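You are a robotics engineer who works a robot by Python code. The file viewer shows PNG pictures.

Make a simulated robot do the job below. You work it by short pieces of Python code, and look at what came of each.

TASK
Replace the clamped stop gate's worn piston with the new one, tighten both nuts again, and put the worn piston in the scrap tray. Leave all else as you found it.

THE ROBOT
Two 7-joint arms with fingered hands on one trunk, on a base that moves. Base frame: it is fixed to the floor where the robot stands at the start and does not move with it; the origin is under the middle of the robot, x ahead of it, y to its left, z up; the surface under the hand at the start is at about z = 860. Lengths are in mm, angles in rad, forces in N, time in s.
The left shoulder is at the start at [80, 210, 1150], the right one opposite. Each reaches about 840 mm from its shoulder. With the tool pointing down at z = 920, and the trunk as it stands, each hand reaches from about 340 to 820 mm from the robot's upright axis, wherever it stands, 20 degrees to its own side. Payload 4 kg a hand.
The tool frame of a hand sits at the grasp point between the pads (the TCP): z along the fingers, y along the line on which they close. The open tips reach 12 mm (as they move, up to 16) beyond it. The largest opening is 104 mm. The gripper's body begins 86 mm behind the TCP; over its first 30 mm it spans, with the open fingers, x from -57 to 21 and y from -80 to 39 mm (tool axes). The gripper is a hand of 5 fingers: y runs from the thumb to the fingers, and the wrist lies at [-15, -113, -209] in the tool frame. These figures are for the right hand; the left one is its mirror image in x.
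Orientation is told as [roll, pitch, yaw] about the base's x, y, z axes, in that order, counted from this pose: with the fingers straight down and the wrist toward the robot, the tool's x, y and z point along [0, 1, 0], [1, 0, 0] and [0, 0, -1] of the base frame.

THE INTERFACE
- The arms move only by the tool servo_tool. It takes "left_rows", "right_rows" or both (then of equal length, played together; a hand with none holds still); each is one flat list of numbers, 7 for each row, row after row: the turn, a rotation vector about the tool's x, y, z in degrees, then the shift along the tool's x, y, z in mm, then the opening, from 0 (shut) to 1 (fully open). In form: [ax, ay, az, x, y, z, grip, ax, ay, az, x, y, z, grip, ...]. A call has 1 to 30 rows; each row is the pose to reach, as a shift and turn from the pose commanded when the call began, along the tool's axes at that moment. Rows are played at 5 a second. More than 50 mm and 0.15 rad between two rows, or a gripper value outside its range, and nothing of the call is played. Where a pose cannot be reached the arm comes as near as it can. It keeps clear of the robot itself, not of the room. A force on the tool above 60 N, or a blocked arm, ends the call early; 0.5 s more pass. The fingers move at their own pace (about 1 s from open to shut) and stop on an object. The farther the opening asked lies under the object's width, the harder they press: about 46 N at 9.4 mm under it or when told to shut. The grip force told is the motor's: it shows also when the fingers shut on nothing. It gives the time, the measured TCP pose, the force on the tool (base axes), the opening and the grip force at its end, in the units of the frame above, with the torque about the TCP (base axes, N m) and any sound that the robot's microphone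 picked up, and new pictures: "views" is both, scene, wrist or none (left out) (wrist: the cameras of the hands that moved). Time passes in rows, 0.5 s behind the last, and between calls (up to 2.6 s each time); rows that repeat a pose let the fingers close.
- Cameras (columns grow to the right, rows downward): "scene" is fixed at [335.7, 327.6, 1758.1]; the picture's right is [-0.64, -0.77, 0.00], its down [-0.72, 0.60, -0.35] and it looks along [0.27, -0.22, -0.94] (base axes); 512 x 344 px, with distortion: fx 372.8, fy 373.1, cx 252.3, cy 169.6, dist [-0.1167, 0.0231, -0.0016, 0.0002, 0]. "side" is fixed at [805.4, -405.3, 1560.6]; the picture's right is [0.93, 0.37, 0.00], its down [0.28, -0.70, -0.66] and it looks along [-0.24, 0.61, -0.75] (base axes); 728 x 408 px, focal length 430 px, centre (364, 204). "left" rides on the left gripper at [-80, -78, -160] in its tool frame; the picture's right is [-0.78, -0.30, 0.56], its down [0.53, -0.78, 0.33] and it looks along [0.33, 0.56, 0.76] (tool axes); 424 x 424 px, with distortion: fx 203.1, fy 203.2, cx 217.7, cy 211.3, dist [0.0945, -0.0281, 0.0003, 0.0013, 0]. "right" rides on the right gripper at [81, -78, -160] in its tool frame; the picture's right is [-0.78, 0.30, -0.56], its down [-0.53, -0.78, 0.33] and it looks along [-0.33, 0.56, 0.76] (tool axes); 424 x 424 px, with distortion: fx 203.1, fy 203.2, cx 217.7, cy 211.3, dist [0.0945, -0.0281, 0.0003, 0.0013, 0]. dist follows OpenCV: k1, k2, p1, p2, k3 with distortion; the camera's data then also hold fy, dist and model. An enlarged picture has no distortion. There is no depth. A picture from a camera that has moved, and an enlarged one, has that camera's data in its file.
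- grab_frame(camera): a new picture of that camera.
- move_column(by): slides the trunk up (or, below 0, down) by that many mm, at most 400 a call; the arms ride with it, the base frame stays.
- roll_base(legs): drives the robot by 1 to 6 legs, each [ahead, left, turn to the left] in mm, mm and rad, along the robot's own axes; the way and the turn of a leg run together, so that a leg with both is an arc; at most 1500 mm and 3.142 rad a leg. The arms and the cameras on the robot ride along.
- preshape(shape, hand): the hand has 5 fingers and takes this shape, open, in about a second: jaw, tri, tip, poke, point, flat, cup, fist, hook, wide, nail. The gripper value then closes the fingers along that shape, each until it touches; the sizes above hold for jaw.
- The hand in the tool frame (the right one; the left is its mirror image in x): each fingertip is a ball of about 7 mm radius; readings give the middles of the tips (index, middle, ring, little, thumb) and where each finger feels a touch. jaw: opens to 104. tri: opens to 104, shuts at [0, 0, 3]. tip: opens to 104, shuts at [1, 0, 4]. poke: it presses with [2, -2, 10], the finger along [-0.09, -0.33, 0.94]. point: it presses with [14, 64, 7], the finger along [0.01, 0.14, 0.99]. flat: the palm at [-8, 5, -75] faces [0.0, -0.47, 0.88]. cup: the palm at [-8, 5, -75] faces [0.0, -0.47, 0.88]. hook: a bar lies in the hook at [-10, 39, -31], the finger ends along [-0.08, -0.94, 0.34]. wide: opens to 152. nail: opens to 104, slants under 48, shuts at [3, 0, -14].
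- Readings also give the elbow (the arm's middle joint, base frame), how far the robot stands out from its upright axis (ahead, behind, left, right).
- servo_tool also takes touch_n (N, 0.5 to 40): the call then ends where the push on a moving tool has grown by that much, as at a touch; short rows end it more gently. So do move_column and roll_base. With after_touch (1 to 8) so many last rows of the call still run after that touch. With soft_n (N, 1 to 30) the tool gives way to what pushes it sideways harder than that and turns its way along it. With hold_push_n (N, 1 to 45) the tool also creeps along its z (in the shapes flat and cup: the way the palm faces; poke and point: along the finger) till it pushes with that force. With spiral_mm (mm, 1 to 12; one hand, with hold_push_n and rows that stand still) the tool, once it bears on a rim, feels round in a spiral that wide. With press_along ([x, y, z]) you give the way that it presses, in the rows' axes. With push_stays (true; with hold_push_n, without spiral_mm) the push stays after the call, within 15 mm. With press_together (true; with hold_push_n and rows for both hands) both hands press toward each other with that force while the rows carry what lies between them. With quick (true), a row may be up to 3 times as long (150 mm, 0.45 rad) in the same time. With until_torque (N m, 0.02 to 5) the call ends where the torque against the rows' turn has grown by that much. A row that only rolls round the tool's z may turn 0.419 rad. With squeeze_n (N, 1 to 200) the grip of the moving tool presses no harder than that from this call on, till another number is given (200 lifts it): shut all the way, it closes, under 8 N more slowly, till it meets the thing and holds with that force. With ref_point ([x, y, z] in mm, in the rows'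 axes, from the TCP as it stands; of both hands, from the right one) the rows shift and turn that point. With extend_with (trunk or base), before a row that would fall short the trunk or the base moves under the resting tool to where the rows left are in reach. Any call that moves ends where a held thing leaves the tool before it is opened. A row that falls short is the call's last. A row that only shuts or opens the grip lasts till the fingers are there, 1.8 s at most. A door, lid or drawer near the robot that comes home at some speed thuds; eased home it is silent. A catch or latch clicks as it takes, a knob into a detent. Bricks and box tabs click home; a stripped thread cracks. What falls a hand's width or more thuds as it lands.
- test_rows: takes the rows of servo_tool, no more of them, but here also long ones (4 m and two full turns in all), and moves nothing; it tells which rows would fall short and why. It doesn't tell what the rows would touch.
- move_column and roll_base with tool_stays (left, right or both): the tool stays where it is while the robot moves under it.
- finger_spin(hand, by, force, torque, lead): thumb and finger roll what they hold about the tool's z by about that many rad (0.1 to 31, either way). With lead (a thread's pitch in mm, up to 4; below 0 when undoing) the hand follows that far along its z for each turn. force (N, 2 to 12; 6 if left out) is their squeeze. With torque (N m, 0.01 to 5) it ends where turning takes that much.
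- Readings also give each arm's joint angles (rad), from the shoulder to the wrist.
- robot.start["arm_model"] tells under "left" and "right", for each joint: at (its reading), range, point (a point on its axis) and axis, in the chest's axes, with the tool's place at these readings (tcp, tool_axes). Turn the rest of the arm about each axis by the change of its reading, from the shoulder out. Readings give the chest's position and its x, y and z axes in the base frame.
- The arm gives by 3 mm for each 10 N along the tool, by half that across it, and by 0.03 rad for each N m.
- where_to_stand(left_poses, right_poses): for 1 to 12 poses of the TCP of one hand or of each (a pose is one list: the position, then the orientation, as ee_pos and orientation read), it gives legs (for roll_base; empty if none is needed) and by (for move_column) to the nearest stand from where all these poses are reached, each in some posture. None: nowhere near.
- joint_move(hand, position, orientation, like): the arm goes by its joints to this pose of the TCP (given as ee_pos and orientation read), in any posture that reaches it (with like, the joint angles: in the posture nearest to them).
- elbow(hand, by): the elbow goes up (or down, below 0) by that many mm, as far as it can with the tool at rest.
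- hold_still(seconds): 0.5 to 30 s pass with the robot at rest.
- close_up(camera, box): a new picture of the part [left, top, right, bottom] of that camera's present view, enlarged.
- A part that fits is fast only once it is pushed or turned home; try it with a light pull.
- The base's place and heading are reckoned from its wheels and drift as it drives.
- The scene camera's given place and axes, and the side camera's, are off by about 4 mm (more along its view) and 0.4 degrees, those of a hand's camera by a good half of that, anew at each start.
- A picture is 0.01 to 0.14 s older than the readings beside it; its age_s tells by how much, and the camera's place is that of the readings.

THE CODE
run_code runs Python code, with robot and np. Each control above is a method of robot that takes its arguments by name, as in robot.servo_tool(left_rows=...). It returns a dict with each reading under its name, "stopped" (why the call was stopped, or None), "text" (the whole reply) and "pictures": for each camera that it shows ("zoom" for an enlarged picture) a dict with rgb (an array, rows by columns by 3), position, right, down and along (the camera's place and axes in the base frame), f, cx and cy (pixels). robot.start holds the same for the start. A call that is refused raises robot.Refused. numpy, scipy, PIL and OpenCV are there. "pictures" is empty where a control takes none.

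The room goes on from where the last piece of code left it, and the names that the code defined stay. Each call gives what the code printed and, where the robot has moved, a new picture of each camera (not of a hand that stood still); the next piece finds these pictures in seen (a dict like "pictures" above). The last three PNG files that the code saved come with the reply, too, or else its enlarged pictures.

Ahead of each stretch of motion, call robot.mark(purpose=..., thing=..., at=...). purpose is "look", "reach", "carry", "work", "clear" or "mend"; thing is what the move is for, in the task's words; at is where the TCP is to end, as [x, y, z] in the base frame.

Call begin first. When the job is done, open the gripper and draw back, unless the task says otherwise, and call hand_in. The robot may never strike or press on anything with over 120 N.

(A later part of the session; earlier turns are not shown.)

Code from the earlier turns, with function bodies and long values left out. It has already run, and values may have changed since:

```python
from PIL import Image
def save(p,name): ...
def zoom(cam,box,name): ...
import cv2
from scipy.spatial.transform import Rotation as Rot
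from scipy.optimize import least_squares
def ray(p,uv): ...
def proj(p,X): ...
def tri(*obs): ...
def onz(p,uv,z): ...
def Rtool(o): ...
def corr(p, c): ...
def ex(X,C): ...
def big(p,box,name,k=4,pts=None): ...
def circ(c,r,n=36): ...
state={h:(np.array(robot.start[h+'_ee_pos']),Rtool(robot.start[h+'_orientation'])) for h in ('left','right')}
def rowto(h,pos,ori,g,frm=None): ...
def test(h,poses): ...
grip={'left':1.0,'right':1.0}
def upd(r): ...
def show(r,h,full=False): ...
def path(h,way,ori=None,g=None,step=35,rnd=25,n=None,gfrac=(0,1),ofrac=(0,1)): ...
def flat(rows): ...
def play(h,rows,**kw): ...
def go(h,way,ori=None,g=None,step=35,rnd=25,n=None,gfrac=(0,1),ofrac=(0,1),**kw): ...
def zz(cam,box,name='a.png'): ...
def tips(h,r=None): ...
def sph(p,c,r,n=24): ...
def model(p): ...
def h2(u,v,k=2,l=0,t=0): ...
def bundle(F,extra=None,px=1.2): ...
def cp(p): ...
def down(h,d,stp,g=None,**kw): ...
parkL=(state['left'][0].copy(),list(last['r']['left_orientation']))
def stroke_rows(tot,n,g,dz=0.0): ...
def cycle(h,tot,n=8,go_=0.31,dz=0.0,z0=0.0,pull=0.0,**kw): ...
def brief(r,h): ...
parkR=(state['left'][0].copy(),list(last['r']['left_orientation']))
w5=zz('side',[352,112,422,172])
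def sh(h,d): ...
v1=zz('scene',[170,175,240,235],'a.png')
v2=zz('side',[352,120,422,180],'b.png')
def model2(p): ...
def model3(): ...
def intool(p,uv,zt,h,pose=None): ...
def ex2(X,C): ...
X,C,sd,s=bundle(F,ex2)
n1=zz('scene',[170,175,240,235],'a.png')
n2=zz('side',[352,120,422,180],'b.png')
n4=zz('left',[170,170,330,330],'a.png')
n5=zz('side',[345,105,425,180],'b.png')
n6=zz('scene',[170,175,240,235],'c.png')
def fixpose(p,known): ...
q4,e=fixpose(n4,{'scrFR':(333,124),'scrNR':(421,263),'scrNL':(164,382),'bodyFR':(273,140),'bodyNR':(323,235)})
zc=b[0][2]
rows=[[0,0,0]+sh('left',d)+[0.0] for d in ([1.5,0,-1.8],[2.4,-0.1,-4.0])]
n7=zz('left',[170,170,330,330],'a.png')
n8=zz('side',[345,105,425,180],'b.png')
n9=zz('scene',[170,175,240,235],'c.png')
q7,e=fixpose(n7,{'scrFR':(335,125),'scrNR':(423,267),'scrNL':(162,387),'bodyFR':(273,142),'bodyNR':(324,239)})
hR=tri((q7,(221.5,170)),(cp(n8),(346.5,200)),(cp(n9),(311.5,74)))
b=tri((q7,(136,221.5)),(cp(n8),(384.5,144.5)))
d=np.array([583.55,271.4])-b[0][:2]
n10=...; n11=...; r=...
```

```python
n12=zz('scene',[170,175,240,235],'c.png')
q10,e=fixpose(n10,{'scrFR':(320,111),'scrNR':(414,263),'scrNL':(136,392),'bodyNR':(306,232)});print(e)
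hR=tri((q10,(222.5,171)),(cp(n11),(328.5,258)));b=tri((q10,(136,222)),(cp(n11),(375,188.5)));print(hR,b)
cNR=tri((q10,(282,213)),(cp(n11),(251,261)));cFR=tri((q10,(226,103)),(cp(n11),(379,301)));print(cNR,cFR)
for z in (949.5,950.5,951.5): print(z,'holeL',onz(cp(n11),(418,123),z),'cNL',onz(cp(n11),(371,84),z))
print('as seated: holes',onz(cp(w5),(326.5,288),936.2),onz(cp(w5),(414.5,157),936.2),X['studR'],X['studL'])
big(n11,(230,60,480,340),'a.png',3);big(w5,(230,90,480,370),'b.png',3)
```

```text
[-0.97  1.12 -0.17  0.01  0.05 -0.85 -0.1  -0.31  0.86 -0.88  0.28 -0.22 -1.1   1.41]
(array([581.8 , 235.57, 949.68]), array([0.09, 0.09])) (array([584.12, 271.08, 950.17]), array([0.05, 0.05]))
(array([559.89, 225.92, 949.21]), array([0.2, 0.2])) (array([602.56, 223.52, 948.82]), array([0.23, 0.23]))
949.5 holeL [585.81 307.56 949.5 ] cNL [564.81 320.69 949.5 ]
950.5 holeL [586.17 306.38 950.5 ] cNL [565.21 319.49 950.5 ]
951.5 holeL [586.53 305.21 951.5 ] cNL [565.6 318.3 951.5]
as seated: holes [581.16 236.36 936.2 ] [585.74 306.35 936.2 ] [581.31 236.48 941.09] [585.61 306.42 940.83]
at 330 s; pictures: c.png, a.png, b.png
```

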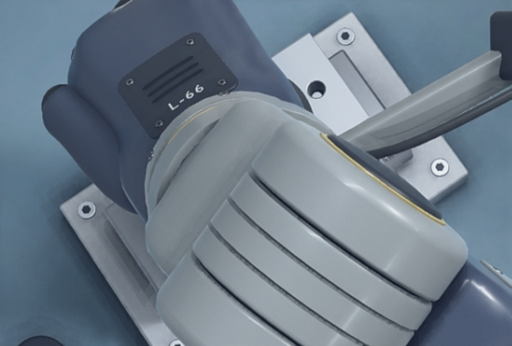

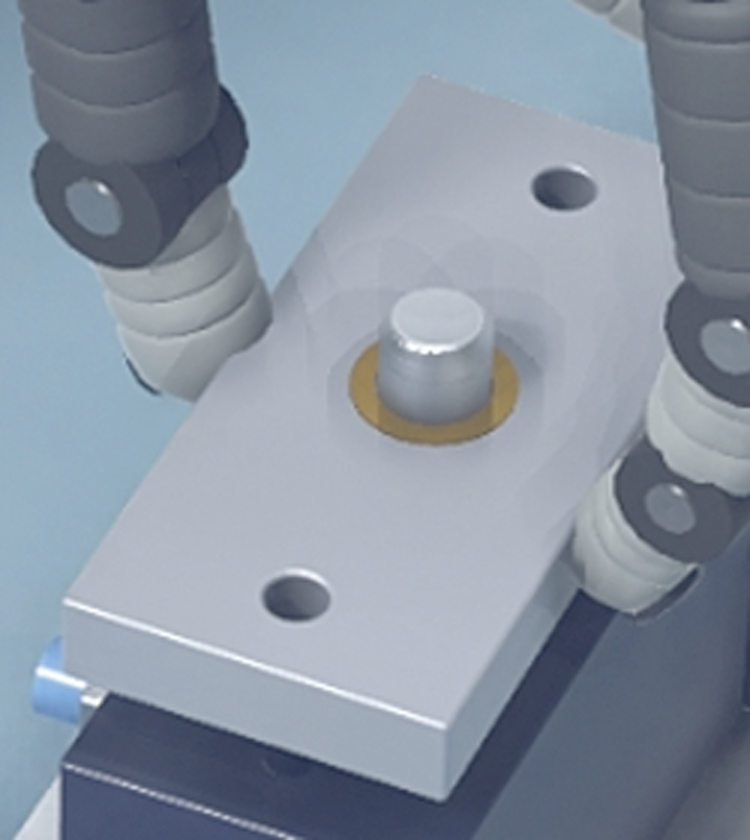

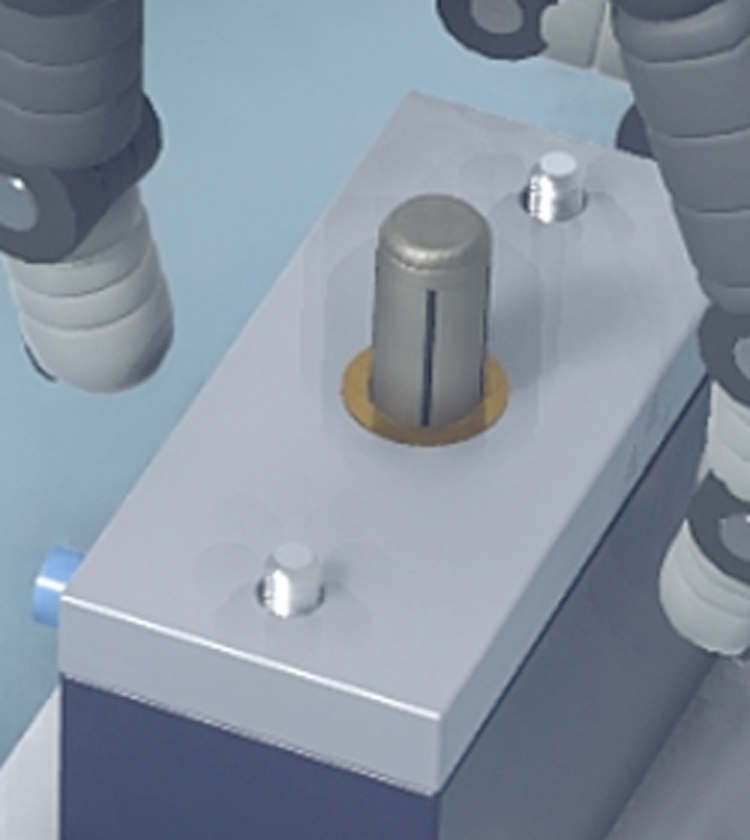

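```python
zs=[0.3,1.5,3,4.5,6.5,8.5,10.5,12,13.3,14.6,15.8,17]
r=play('left',[[0,0,0]+sh('left',[-0.9,0.6,-z])+[0.0] for z in zs],touch_n=7);show(r,'left')
n13=zz('left',[170,170,330,330],'a.png');n14=zz('side',[352,112,422,172],'b.png')
```

```text
t 332.4 stopped: None
   ee_pos [584.7, 270.8, 935.0];   orientation [0.001, 0.002, -0.066];   wrist_force [0.5, 1.8, 2.5];   torque [0.0, -0.06, 0.01];   finger_gap 35.5;   grip_force 15.9;
   | left_fingertips: [[-8.5, 24.3, 4.7], [9.1, 24.4, 3.9], [24.6, -3.7, -65.5], [37.5, -6.4, -71.5], [0.0, -29.0, 3.6]]
   | left_touch: [[-9.5, 20.1, 4.3], [9.3, 20.0, 3.6], -, -, [-0.3, -24.5, 3.1]]
   | left joints allow a turn about the tool's z of: [1.92, -2.443]
at 332 s; pictures: scene, left, side, a.png, b.png
```

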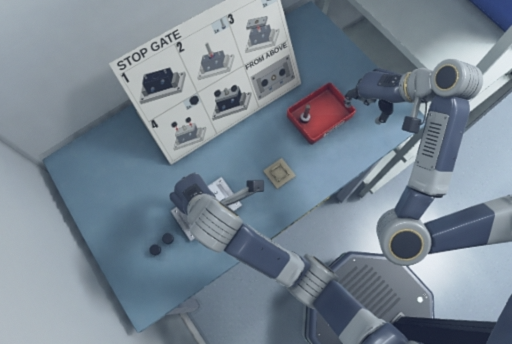

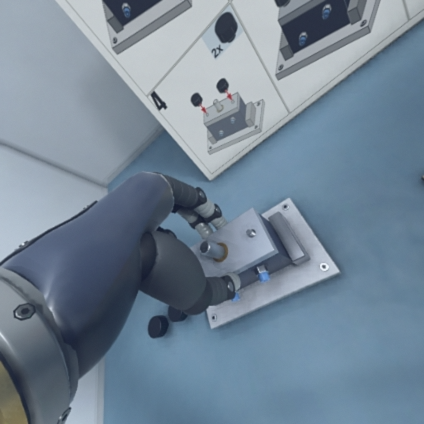

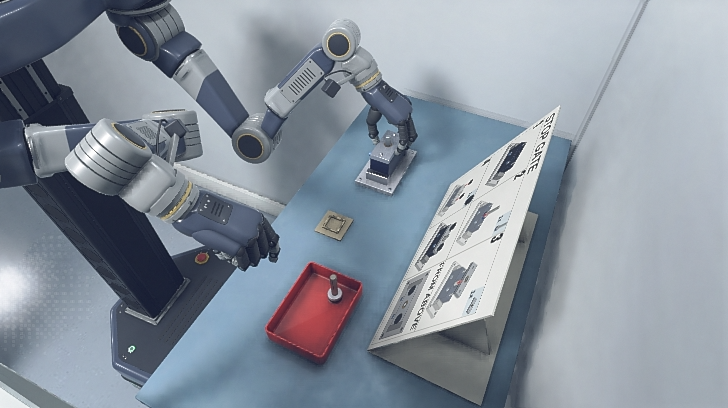

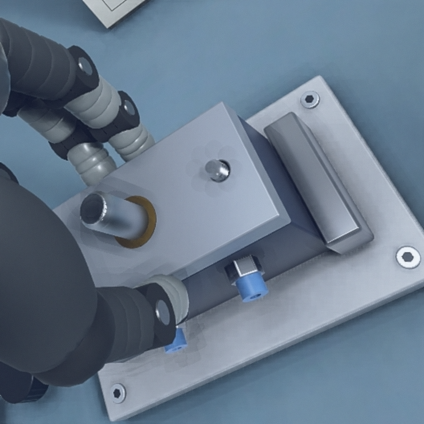

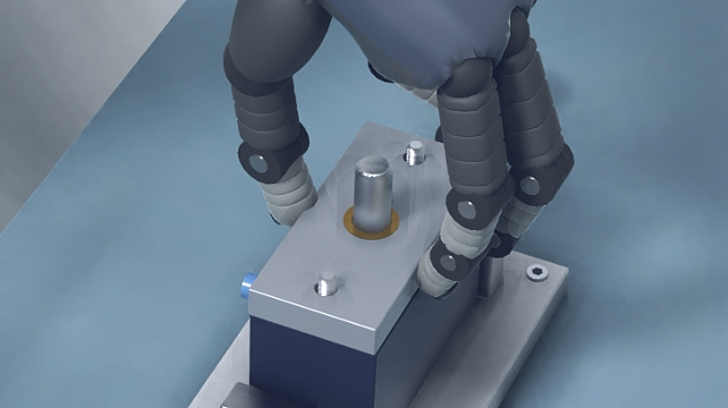

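```python
robot.mark(purpose='clear',thing='cover plate',at=[584.7,270.8,1055])
r=play('left',[[0,0,0,0,0,0,0.47],[0,0,0,0,0,0,0.57]]);brief(r,'left')
r=upd(robot.move_column(by=120));brief(r,'left');print(r['chest position'],r['right_ee_pos'])
r=upd(robot.preshape(shape='tip',hand='left'));grip['left']=1.0;brief(r,'left')
o1=zz('scene',[135,220,190,270],'a.png');o2=zz('side',[380,105,430,150],'b.png');o3=zz('left',[150,240,230,320],'c.png')
```

```text
334.5 None [585.2, 270.5, 935.1] [0.001, 0.002, -0.066] F [0.7, 0.1, 0.1] T [-0.01, 0.02, -0.02] 59.0 0.1 None [293.6, 196.0, 923.7]  
336.6 None [584.4, 269.4, 1052.8] [-0.001, 0.002, -0.066] F [0.1, -0.5, 0.5] T [0.01, -0.01, -0.04] 59.2 0.0 None [293.8, 197.2, 1041.2]  
[3.7, 1.8, 1251.7] [497.6, -128.7, 1128.3]
337.5 None [585.3, 269.4, 1055.9] [0.001, 0.002, -0.066] F [0.2, -0.4, 0.0] T [0.0, 0.0, 0.03] 97.2 0.0 None [293.8, 197.2, 1041.2]
at 338 s; pictures: scene, right, left, side, a.png, b.png, c.png
```

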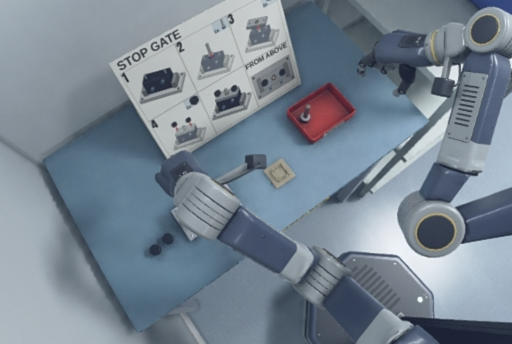

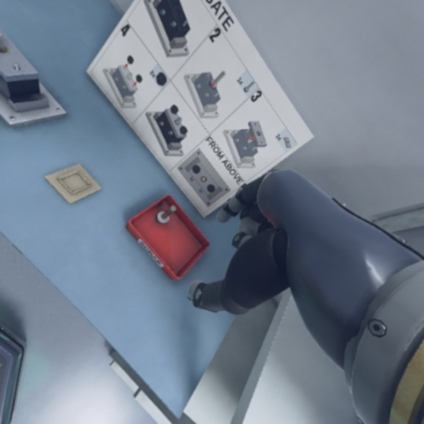

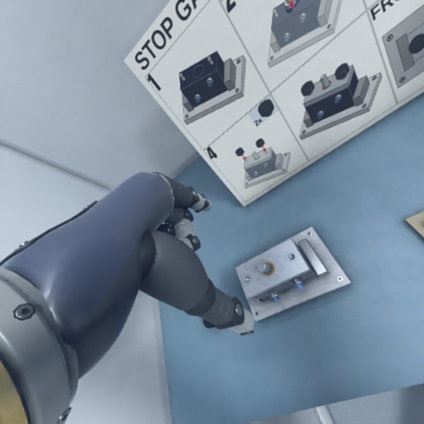

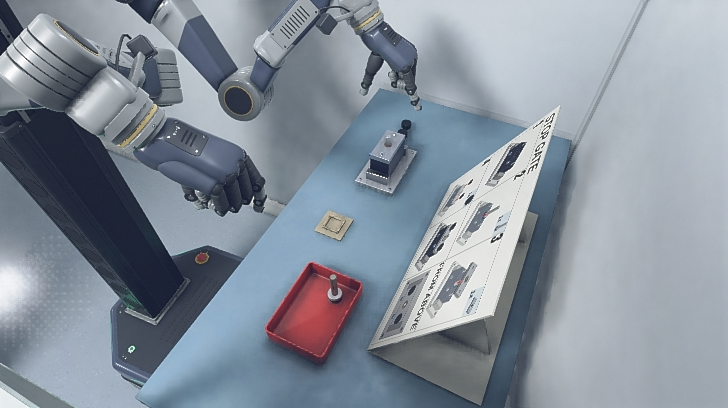

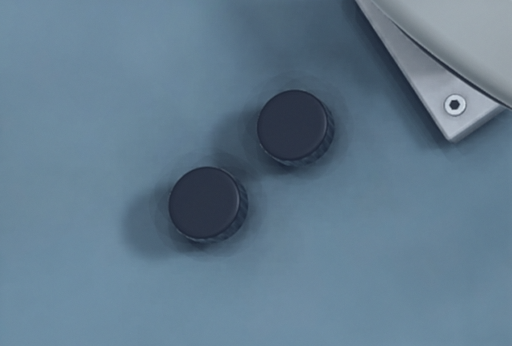

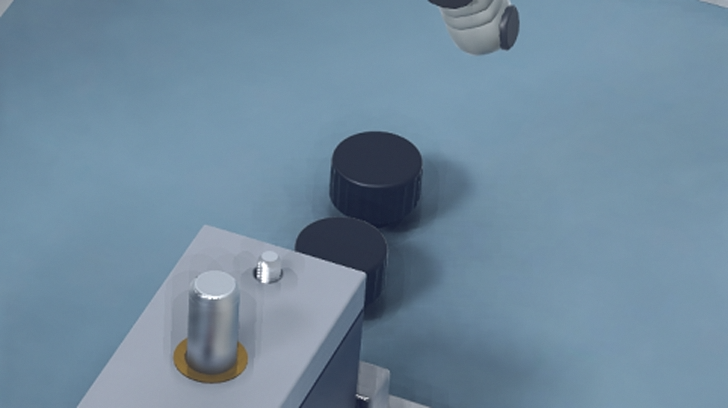

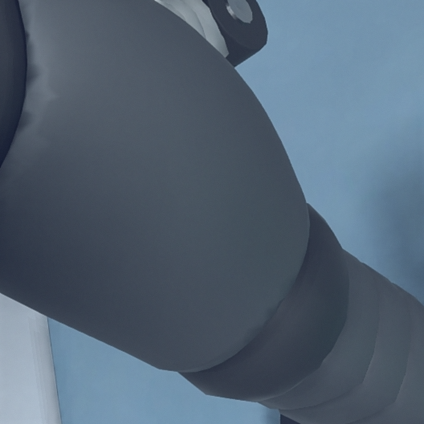

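```python
NPR=tri((cp(o1),(204,202.5)),(cp(o2),(377,158.5)));NPL=tri((cp(o1),(292,125)),(cp(o2),(341,245)));print(NPR,NPL,parkR,parkL)
NPR=NPR[0];NPL=NPL[0]
robot.mark(purpose='reach',thing='right nut',at=[float(NPR[0]),float(NPR[1]),878])
r=go('left',[[NPR[0],NPR[1],960],[NPR[0],NPR[1],878.5]],ori=[0,0,0.2],g=0.38,rnd=40,step=28,gfrac=(0,0.7),ofrac=(0,0.8));show(r,'left')
o4=zz('left',[190,190,300,300],'a.png');o5=zz('side',[380,105,430,150],'b.png')
```

```text
(array([578.17, 426.49, 881.17]), array([0.07, 0.07])) (array([580.86, 387.57, 881.28]), array([0.04, 0.04])) (array([578.2, 427.2, 877.6]), [0.001, 0.003, 0.205]) (array([579.7, 385.9, 877.5]), [0.005, 0.001, 0.204])
t 341.2 stopped: None
   ee_pos [577.5, 428.0, 878.4];   orientation [0.001, 0.002, 0.2];   wrist_force [0.2, 0.5, 1.0];   torque [0.0, -0.01, 0.02];   finger_gap 38.5;   grip_force 0.0;
   | left_fingertips: [[0.1, 27.4, 3.5], [8.9, -4.1, -48.3], [24.4, -6.8, -55.5], [37.4, -8.4, -61.3], [0.2, -27.1, 2.8]]
   | left joints allow a turn about the tool's z of: [1.396, -2.094]
at 341 s; pictures: scene, left, side, a.png, b.png
```

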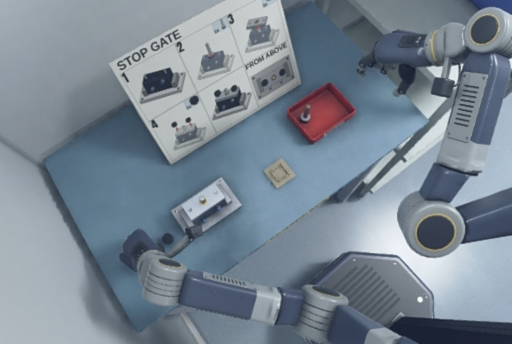

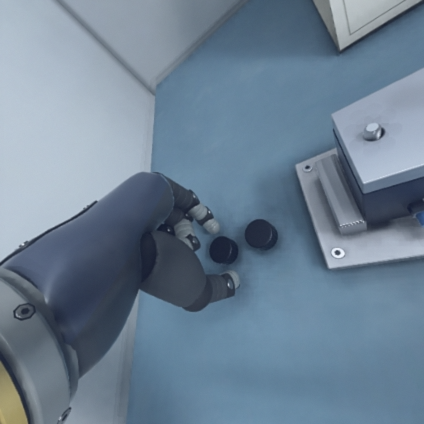

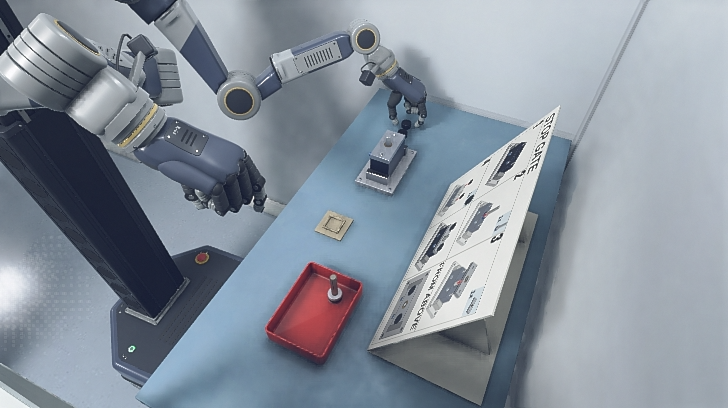

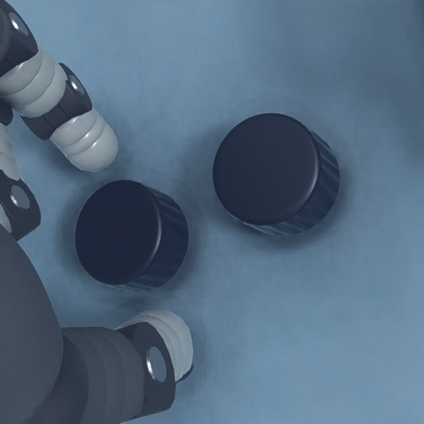

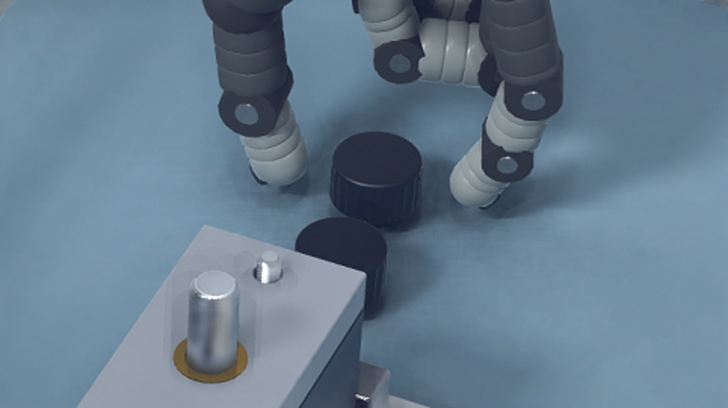

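```python
r=play('left',[[0,0,0,0,0,0,0.27],[0,0,0,0,0,0,0.0],[0,0,0,0,0,0,0.0]],squeeze_n=8);show(r,'left')
nutG=(state['left'][0].copy(),list(r['left_orientation']))
o6=zz('left',[190,190,300,300],'a.png')
SR=np.array([581.1,236.3]);SL=np.array([585.6,306.4])
if r.get('left_touch') is not None and 15<r['left_finger_gap']<25:
    p=state['left'][0]
    robot.mark(purpose='carry',thing='right nut',at=[*SR,957])
    rows=path('left',[p+[0,0,125],[*SR,1000],[*SR,964]],ori=[nutG[1][0],nutG[1][1],0.85],g=0,rnd=35,step=28,ofrac=(0.15,0.9))
    print(len(rows),robot.test_rows(left_rows=flat(rows))['text'].split('\n')[0])
    r=play('left',rows);show(r,'left');print(r['left_joint angles'],r['left_elbow'])
    o7=zz('left',[190,190,300,300],'a.png');o8=zz('side',[360,130,405,172],'b.png');o9=zz('scene',[195,172,240,210],'c.png')
```

```text
t 343.1 stopped: None
   ee_pos [577.9, 428.4, 878.3];   orientation [0.003, 0.002, 0.2];   wrist_force [0.0, 0.2, 0.2];   torque [0.0, 0.01, -0.01];   finger_gap 23.8;   grip_force 7.7;
   | left_mean force: [0.04, 0.2, -0.16]
   | left_fingertips: [[-1.0, 18.0, 3.6], [9.6, -3.9, -53.7], [25.2, -7.4, -61.2], [36.1, -7.4, -67.1], [-0.2, -16.2, 1.7]]
   | left_touch: [[-0.3, 13.9, 3.1], -, -, -, [-0.6, -10.2, 1.7]]
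   | right_mean force: [-0.04, 0.01, 0.09]
   | left joints allow a turn about the tool's z of: [1.396, -2.094]
16 every row is in reach
t 346.7 stopped: None
   ee_pos [580.4, 236.4, 964.2];   orientation [0.001, 0.004, 0.846];   wrist_force [-0.3, -0.3, -1.5];   torque [0.01, -0.02, -0.01];   finger_gap 23.2;   grip_force 8.2;
   | left_fingertips: [[-0.6, 16.7, 3.3], [9.1, -2.0, -58.9], [24.6, -4.9, -65.2], [36.9, -4.8, -71.2], [0.0, -16.0, 3.2]]
   | left_touch: [[-0.1, 12.8, 3.0], -, -, -, [-1.9, -11.1, 2.4]]
   | left joints allow a turn about the tool's z of: [3.142, -1.745]
[-0.321, 0.675, 0.3, 1.452, -0.67, -1.616, 0.689] [241.6, 151.9, 1009.5]
at 347 s; pictures: scene, left, side, a.png, b.png, c.png
```

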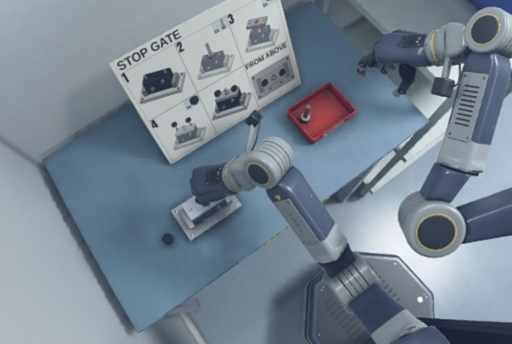

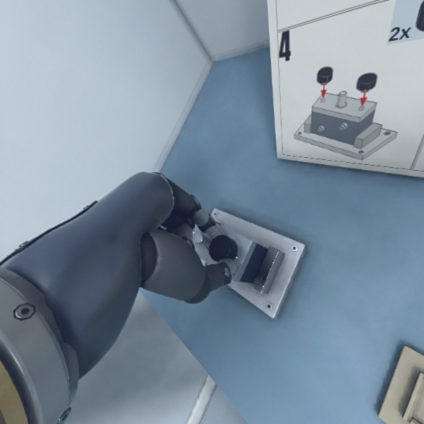

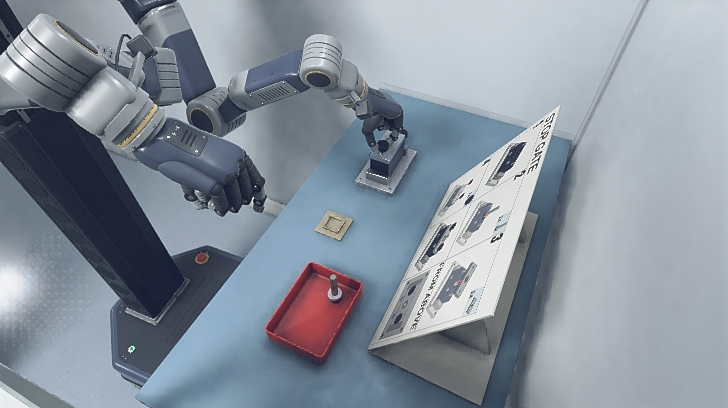

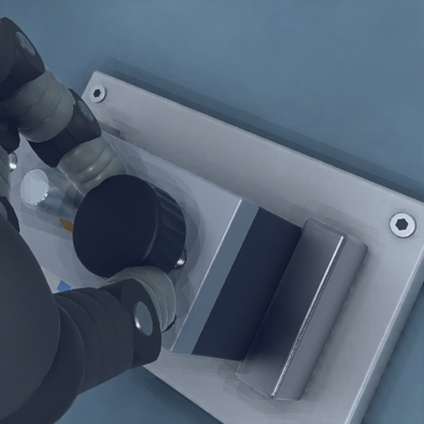

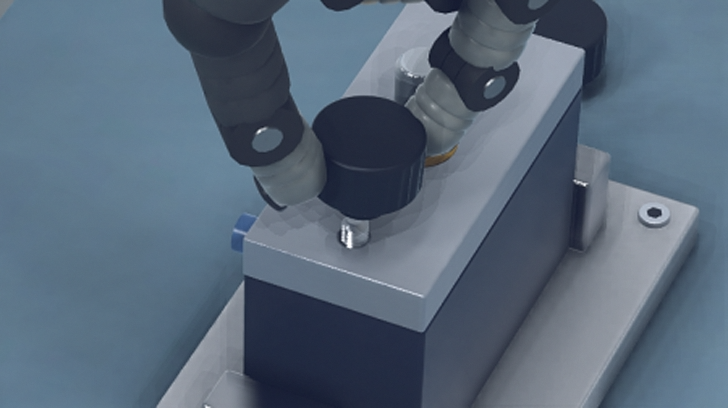

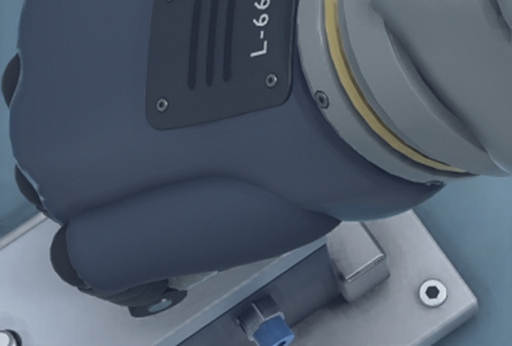

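```python
qo,e=fixpose(o7,{'scrFL':(98,93),'scrFR':(402,224.5),'covFR':(243,197),'covNR':(172,351),'rod':(34,186)});print(e)
def bright(p,box,name,k=4,pts=None,gam=0.45):
    im=np.asarray(p['rgb']).astype(np.uint8);l,t,r,b=box
    im=cv2.resize(im[t:b,l:r],None,fx=k,fy=k,interpolation=cv2.INTER_CUBIC).astype(float)
    lo=np.percentile(im,0.5);hi=np.percentile(im,99)
    im=(255*np.clip((im-lo)/(hi-lo),0,1)**gam).astype(np.uint8).copy()
    if pts is not None:
        for u,v in pts: cv2.circle(im,(int(round((u-l+.5)*k-.5)),int(round((v-t+.5)*k-.5))),1,(255,0,0),-1)
    Image.fromarray(im).save(name)
nt=tri((qo,(116,227)),(cp(o8),(369.5,132)));print(nt)
def nutpts(c,ax):
    Rr=Rot.align_vectors([ax],[[0,0,1]])[0];ax=np.array(ax)/np.linalg.norm(ax)
    return np.vstack([c-0.4*ax+Rr.apply(circ([0,0,0],12,36)),c-12*ax+Rr.apply(circ([0,0,0],12,36)),c-20*ax+Rr.apply(circ([0,0,0],6,12))])
P=nutpts(nt[0],[0,0,1])
bright(o7,(50,150,220,310),'a.png',5,proj(qo,P));bright(o8,(280,75,460,260),'b.png',5,proj(cp(o8),P))
```

```text
[-0.02 -0.23  0.65 -0.01  0.42 -0.19 -0.58  0.33  0.96 -0.35 -1.56  0.61 -0.14 -0.01  1.3  -0.58]
(array([583.72, 235.64, 967.57]), array([0.31, 0.31]))
at 347 s; pictures: a.png, b.png
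```

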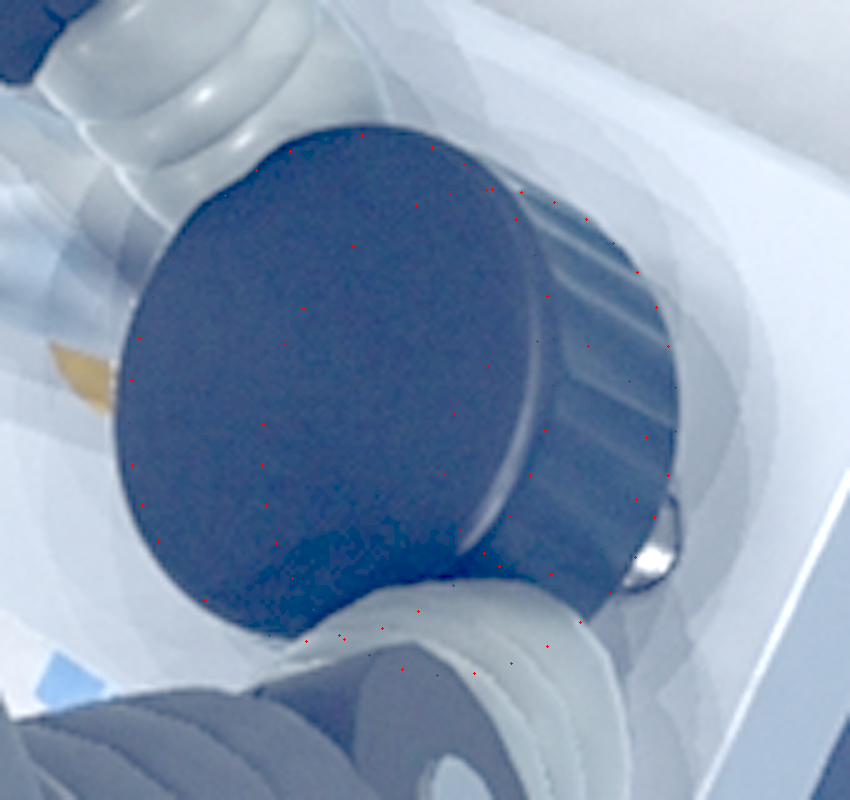

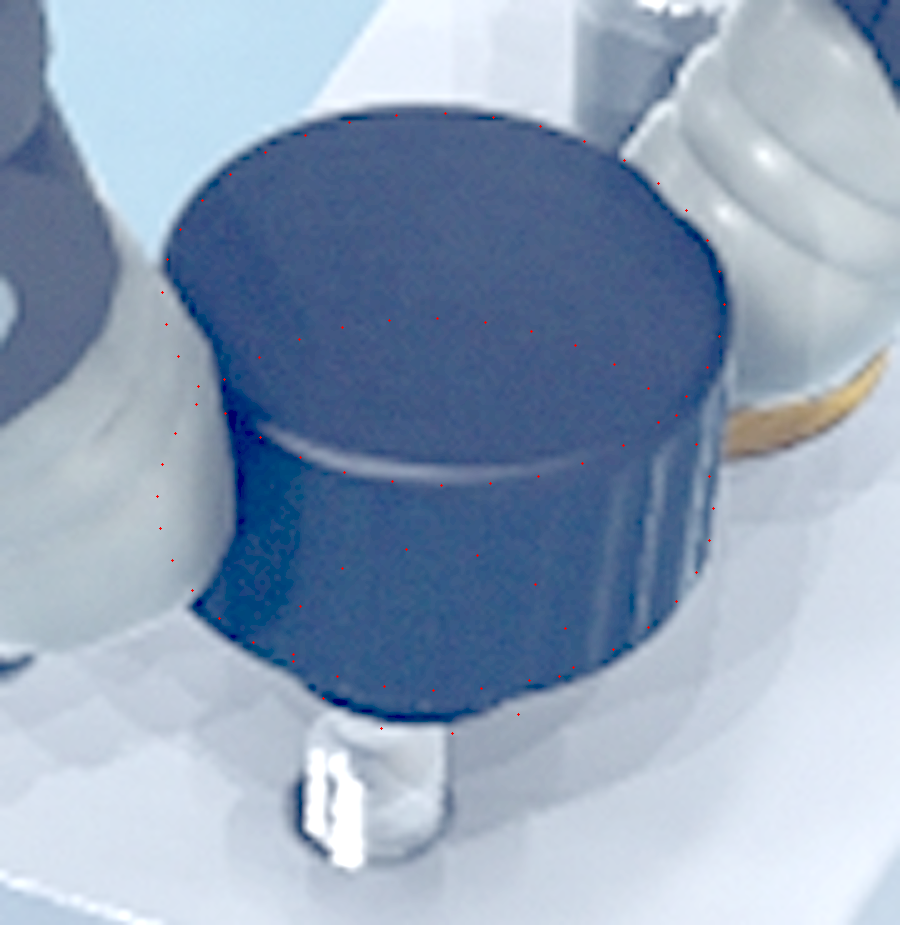

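```python
from scipy.spatial import ConvexHull
def sdist(poly,pts):
    H=ConvexHull(poly);return np.max(np.array(pts)@H.equations[:,:2].T+H.equations[:,2],axis=1)
def nutcirc(x,dims):
    c=x[:3];a=np.array([x[3],x[4],1.]);a/=np.linalg.norm(a);Rr=Rot.align_vectors([a],[[0,0,1]])[0]
    R_,H_,r_,T_=dims;k=lambda d,r,n=72:c-d*a+Rr.apply(circ([0,0,0],r,n))
    return np.vstack([k(0,R_-.6),k(.6,R_),k(H_-.6,R_),k(H_,R_-.6)]),np.vstack([k(H_-1,r_),k(T_,r_)]),k(0.25,R_-.25),c-T_*a,a
def fitnut(views,x0,dims=(12.2,12.5,6,20),free=False):
    def f(x):
        d=x[5:9] if free else dims
        A,B,rim,_,_=nutcirc(x,d);r=[]
        for p,sil,rp in views:
            s=np.linalg.norm(x[:3]-p['position'])/p['f']
            r+=list(np.minimum(sdist(proj(p,A),sil),sdist(proj(p,B),sil))*s)
            if len(rp): r+=list(sdist(proj(p,rim),rp)*s)
        if free: r+=list((x[5:9]-np.array(dims))*0.3)
        return np.array(r)
    s=least_squares(f,np.r_[x0,0,0,dims] if free else np.r_[x0,0,0],loss='soft_l1',f_scale=0.2,diff_step=None,x_scale=[1,1,1,.05,.05]+[1]*(4*free))
    return s.x,np.sqrt(np.mean(s.fun**2))
cv=lambda L,l,t,k=5:[h2(u,v,k,l,t) for u,v in L]
V=[(cp(o8),cv([(163,255),(200,190),(260,142),(350,110),(440,103),(520,112),(600,145),(715,255),(733,320),(722,440),(708,560),(660,622),(590,672),(530,692),(470,712),(410,722),(350,714),(310,695),(260,660),(195,607)],280,75),cv([(300,452),(400,472),(500,472),(600,455)],280,75)),
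(qo,cv([(113,410),(125,320),(160,245),(300,140),(365,124),(430,135),(500,175),(600,225),(655,300),(680,410),(670,490),(625,580),(125,490),(160,560),(215,612),(280,635)],50,150),cv([(533,300),(538,370),(520,450),(480,530)],50,150))]
x,e=fitnut(V,nt[0],free=True);print(np.round(x,3).tolist(),e)
A,B,rim,nb,na=nutcirc(x,x[5:9]);print('bottom',nb,'axis',np.round(na,3).tolist())
P=np.vstack([A[72:144:2],A[144:216:2],B[72::4]])
bright(o7,(50,150,220,310),'a.png',5,proj(qo,P));bright(o8,(280,75,460,260),'b.png',5,np.vstack([proj(cp(o8),P),proj(cp(o8),circ([*SR,936.2],3.6,12))]))
```

```text
[583.825, 236.271, 967.597, 0.041, 0.015, 12.276, 13.503, 6.205, 19.837] 0.1970763002613087
bottom [583.02 235.98 947.78] axis [0.041, 0.015, 0.999]
at 347 s; pictures: a.png, b.png
```

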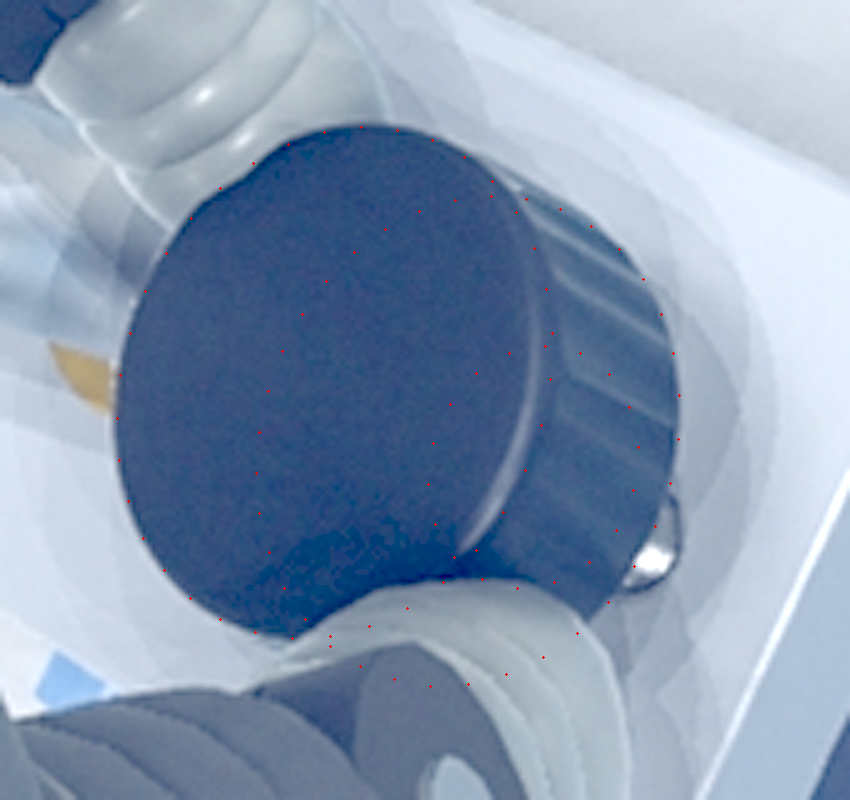

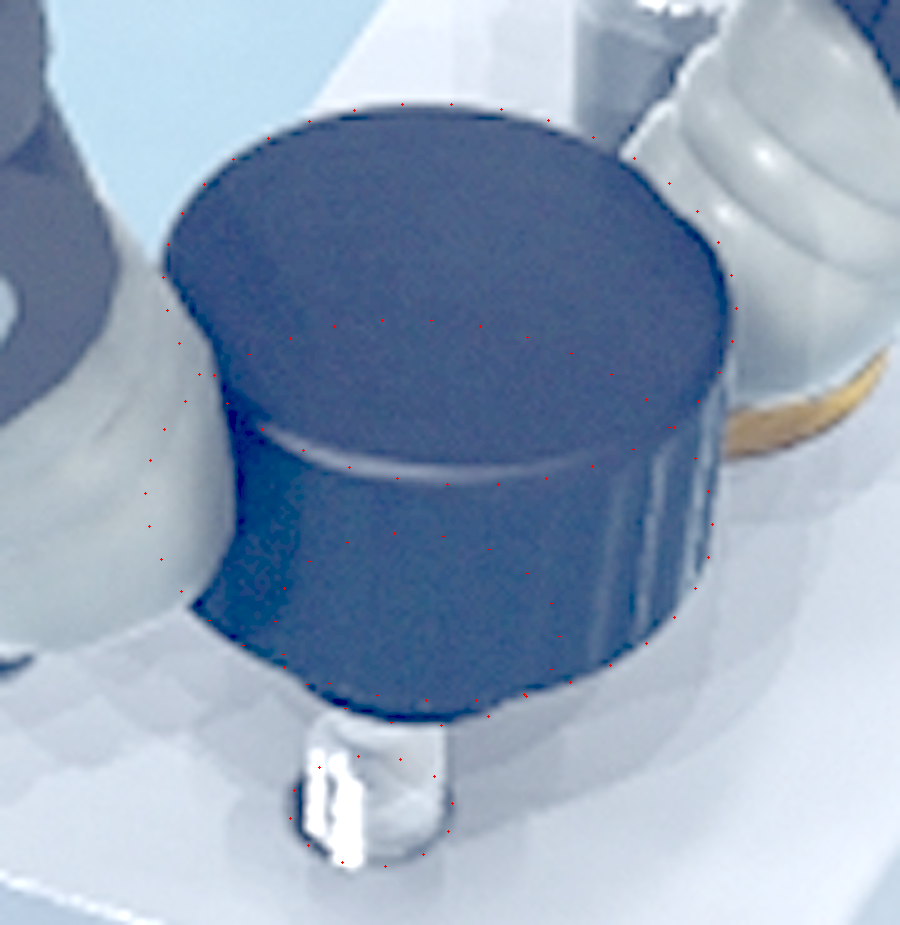

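```python
dims=tuple(x[5:9])
p,R=state['left']
Q=Rot.align_vectors([[0,0,1]],[na])[0]
tgt=np.array([*SR,943.6])
pn=tgt+Q.apply(p-nb);Rn=Q.as_matrix()@R
fin=np.array(rowto('left',pn,Rn,0.0));print(pn,fin)
r=play('left',[list(fin*u) for u in (0.5,1.0)]);brief(r,'left')
o10=zz('left',[190,190,300,300],'a.png');o11=zz('side',[360,130,405,172],'b.png')
A,B,rim,_,_=nutcirc(np.r_[tgt+[0,0,dims[3]],0,0],dims);P=np.vstack([A[72:144:2],A[144:216:2],B[72::4]])
big(o10,(0,0,424,424),'c.png',2)
bright(o11,(280,75,460,260),'b.png',5,np.vstack([proj(cp(o11),P),proj(cp(o11),circ([*SR,936.2],3.6,12))]))
bright(o10,(50,150,220,310),'a.png',5)
```

```text
[577.82 236.48 959.91] [-2.18 -1.18  0.    1.98 -1.64  4.3   0.  ]
348.0 None [579.2, 235.0, 958.2] [-0.02, -0.035, 0.85] F [1.1, -0.4, 0.0] T [-0.01, 0.02, 0.05] 23.2 8.3 [[0.4, 12.4, 2.2], None, None, None, [-1.5, -11.5, 2.3]] [230.5, 154.0, 999.2]
at 348 s; pictures: scene, left, side, c.png, b.png, a.png
```

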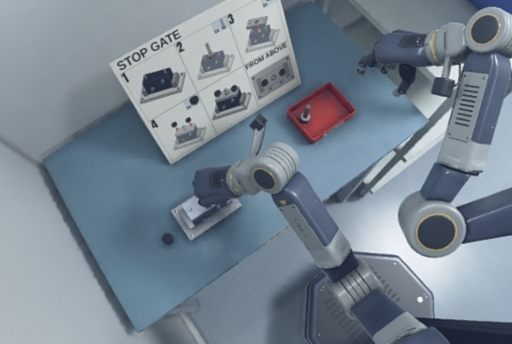

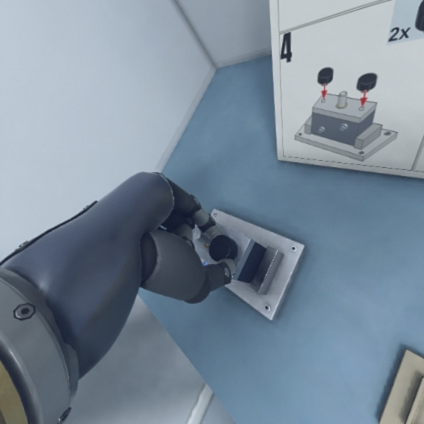

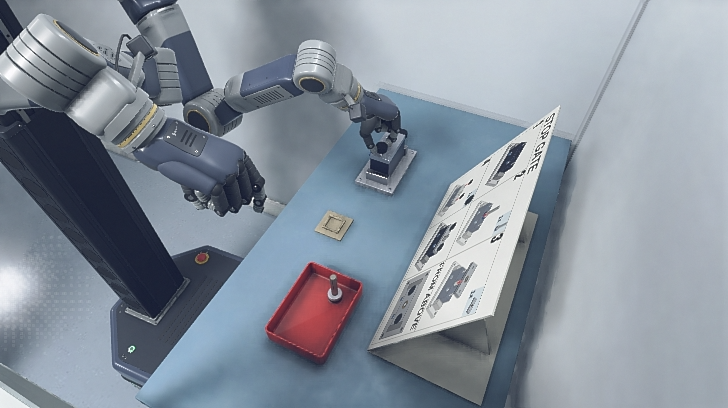

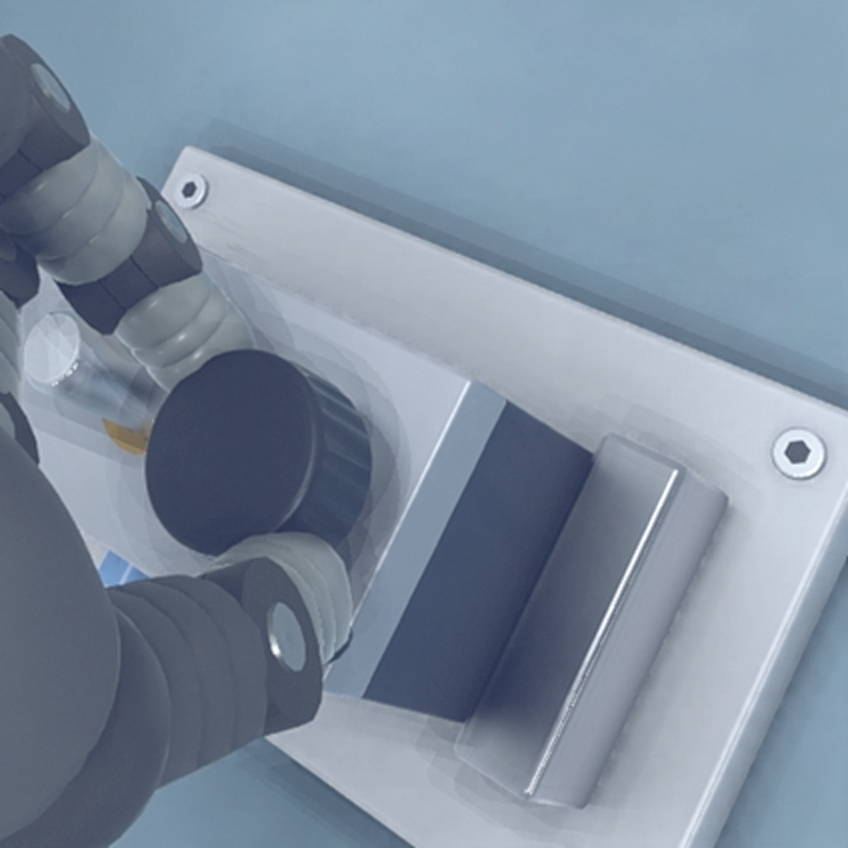

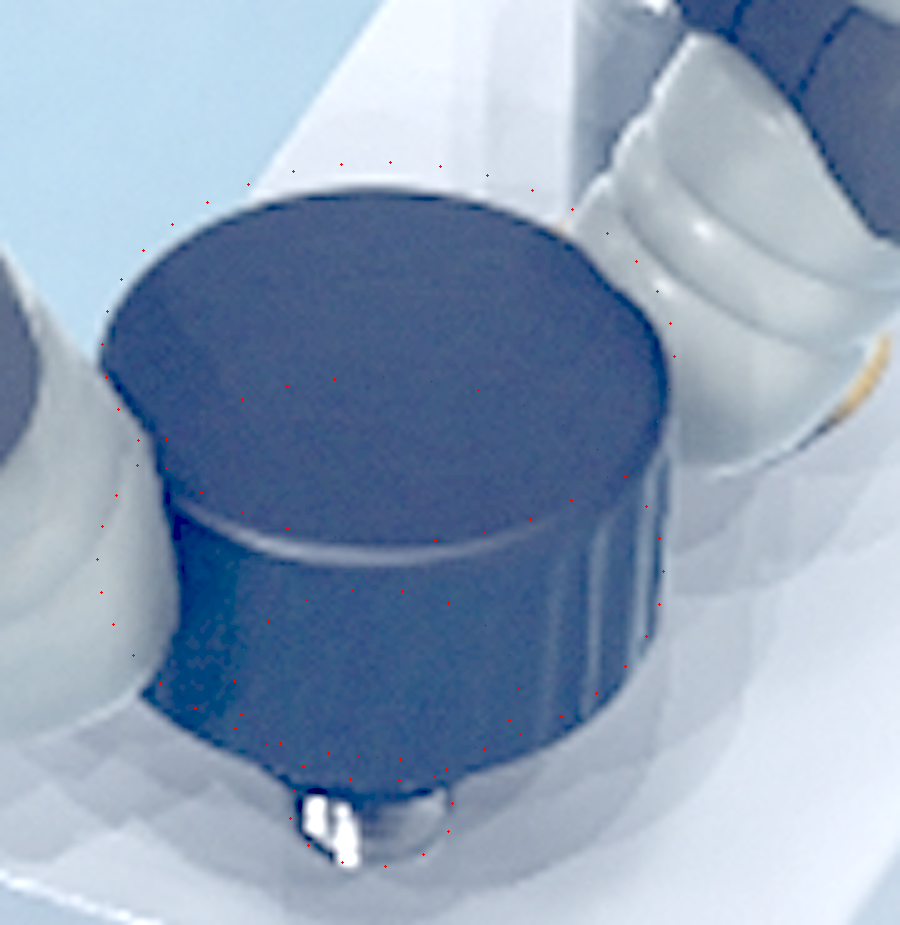

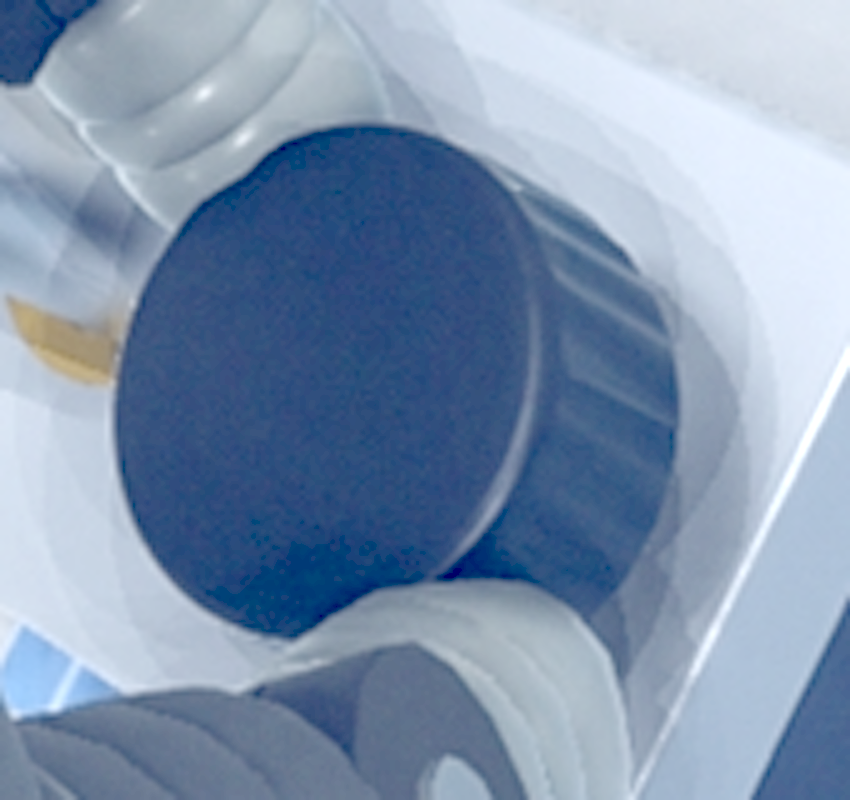

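```python
q10,e=fixpose(o10,{'scrFL':h2(190,190),'scrFR':h2(798,452),'covFR':h2(470,380),'covNR':h2(328,692),'rod':h2(52,348)});print(e)
V2=[(cp(o11),cv([(100,358),(130,280),(200,222),(290,194),(380,186),(470,196),(550,228),(655,335),(671,400),(661,540),(648,640),(600,705),(530,752),(470,774),(400,797),(340,796),(290,783),(220,750),(142,695)],280,75),cv([(240,538),(330,557),(420,556),(530,522)],280,75)),(q10,V[1][1],V[1][2])]
x2,e=fitnut(V2,tgt+[0,0,19],dims);_,_,_,nb2,na2=nutcirc(x2,dims);print(x2,e,nb2,np.round(na2,3).tolist())
```

```text
[-0.87 -0.3   0.45 -0.42  0.82  0.61 -0.23  0.43  1.2  -0.15  0.83 -0.29 -2.7  -1.2   0.95  1.4 ]
[581.62 235.04 963.54   0.01   0.01] 0.2927509031995447 [581.52 234.92 943.71] [0.005, 0.006, 1.0]
at 348 s; pictures: none, as the robot has not moved
```

```python
rows=[[0,0,0]+sh('left',[-0.3,1.1,-z])+[0.0] for z in (0.6,1.5,2.4,3.3,4.2,5.1,6,7)]
r=play('left',rows,touch_n=2.5);brief(r,'left')
o12=zz('left',[190,190,300,300],'a.png');o13=zz('side',[360,130,405,172],'b.png')
A,B,rim,_,_=nutcirc(np.r_[*SR,956.6+4.2,0,0],dims);P=np.vstack([A[72:144:2],A[144:216:2],B[72::4]])
big(o12,(0,0,424,424),'c.png',2)
bright(o13,(280,75,460,260),'b.png',5,np.vstack([proj(cp(o13),P),proj(cp(o13),circ([*SR,936.2],3.6,12))]))
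bright(o12,(50,150,220,310),'a.png',5)
```

```text
349.3 stopped in row 4 (left hand): the force on the tool changed by as much as was asked; the commanded pose now lies on the row's line, as far along as the tool got [578.1, 237.0, 956.5] [-0.019, -0.035, 0.847] F [0.9, -0.3, -0.1] T [0.02, 0.02, -0.02] 23.2 7.9 [[0.1, 12.7, 3.0], None, None, None, [-0.8, -11.2, 1.5]] [229.8, 150.1, 997.2]
at 349 s; pictures: scene, side, c.png, b.png, a.png
```

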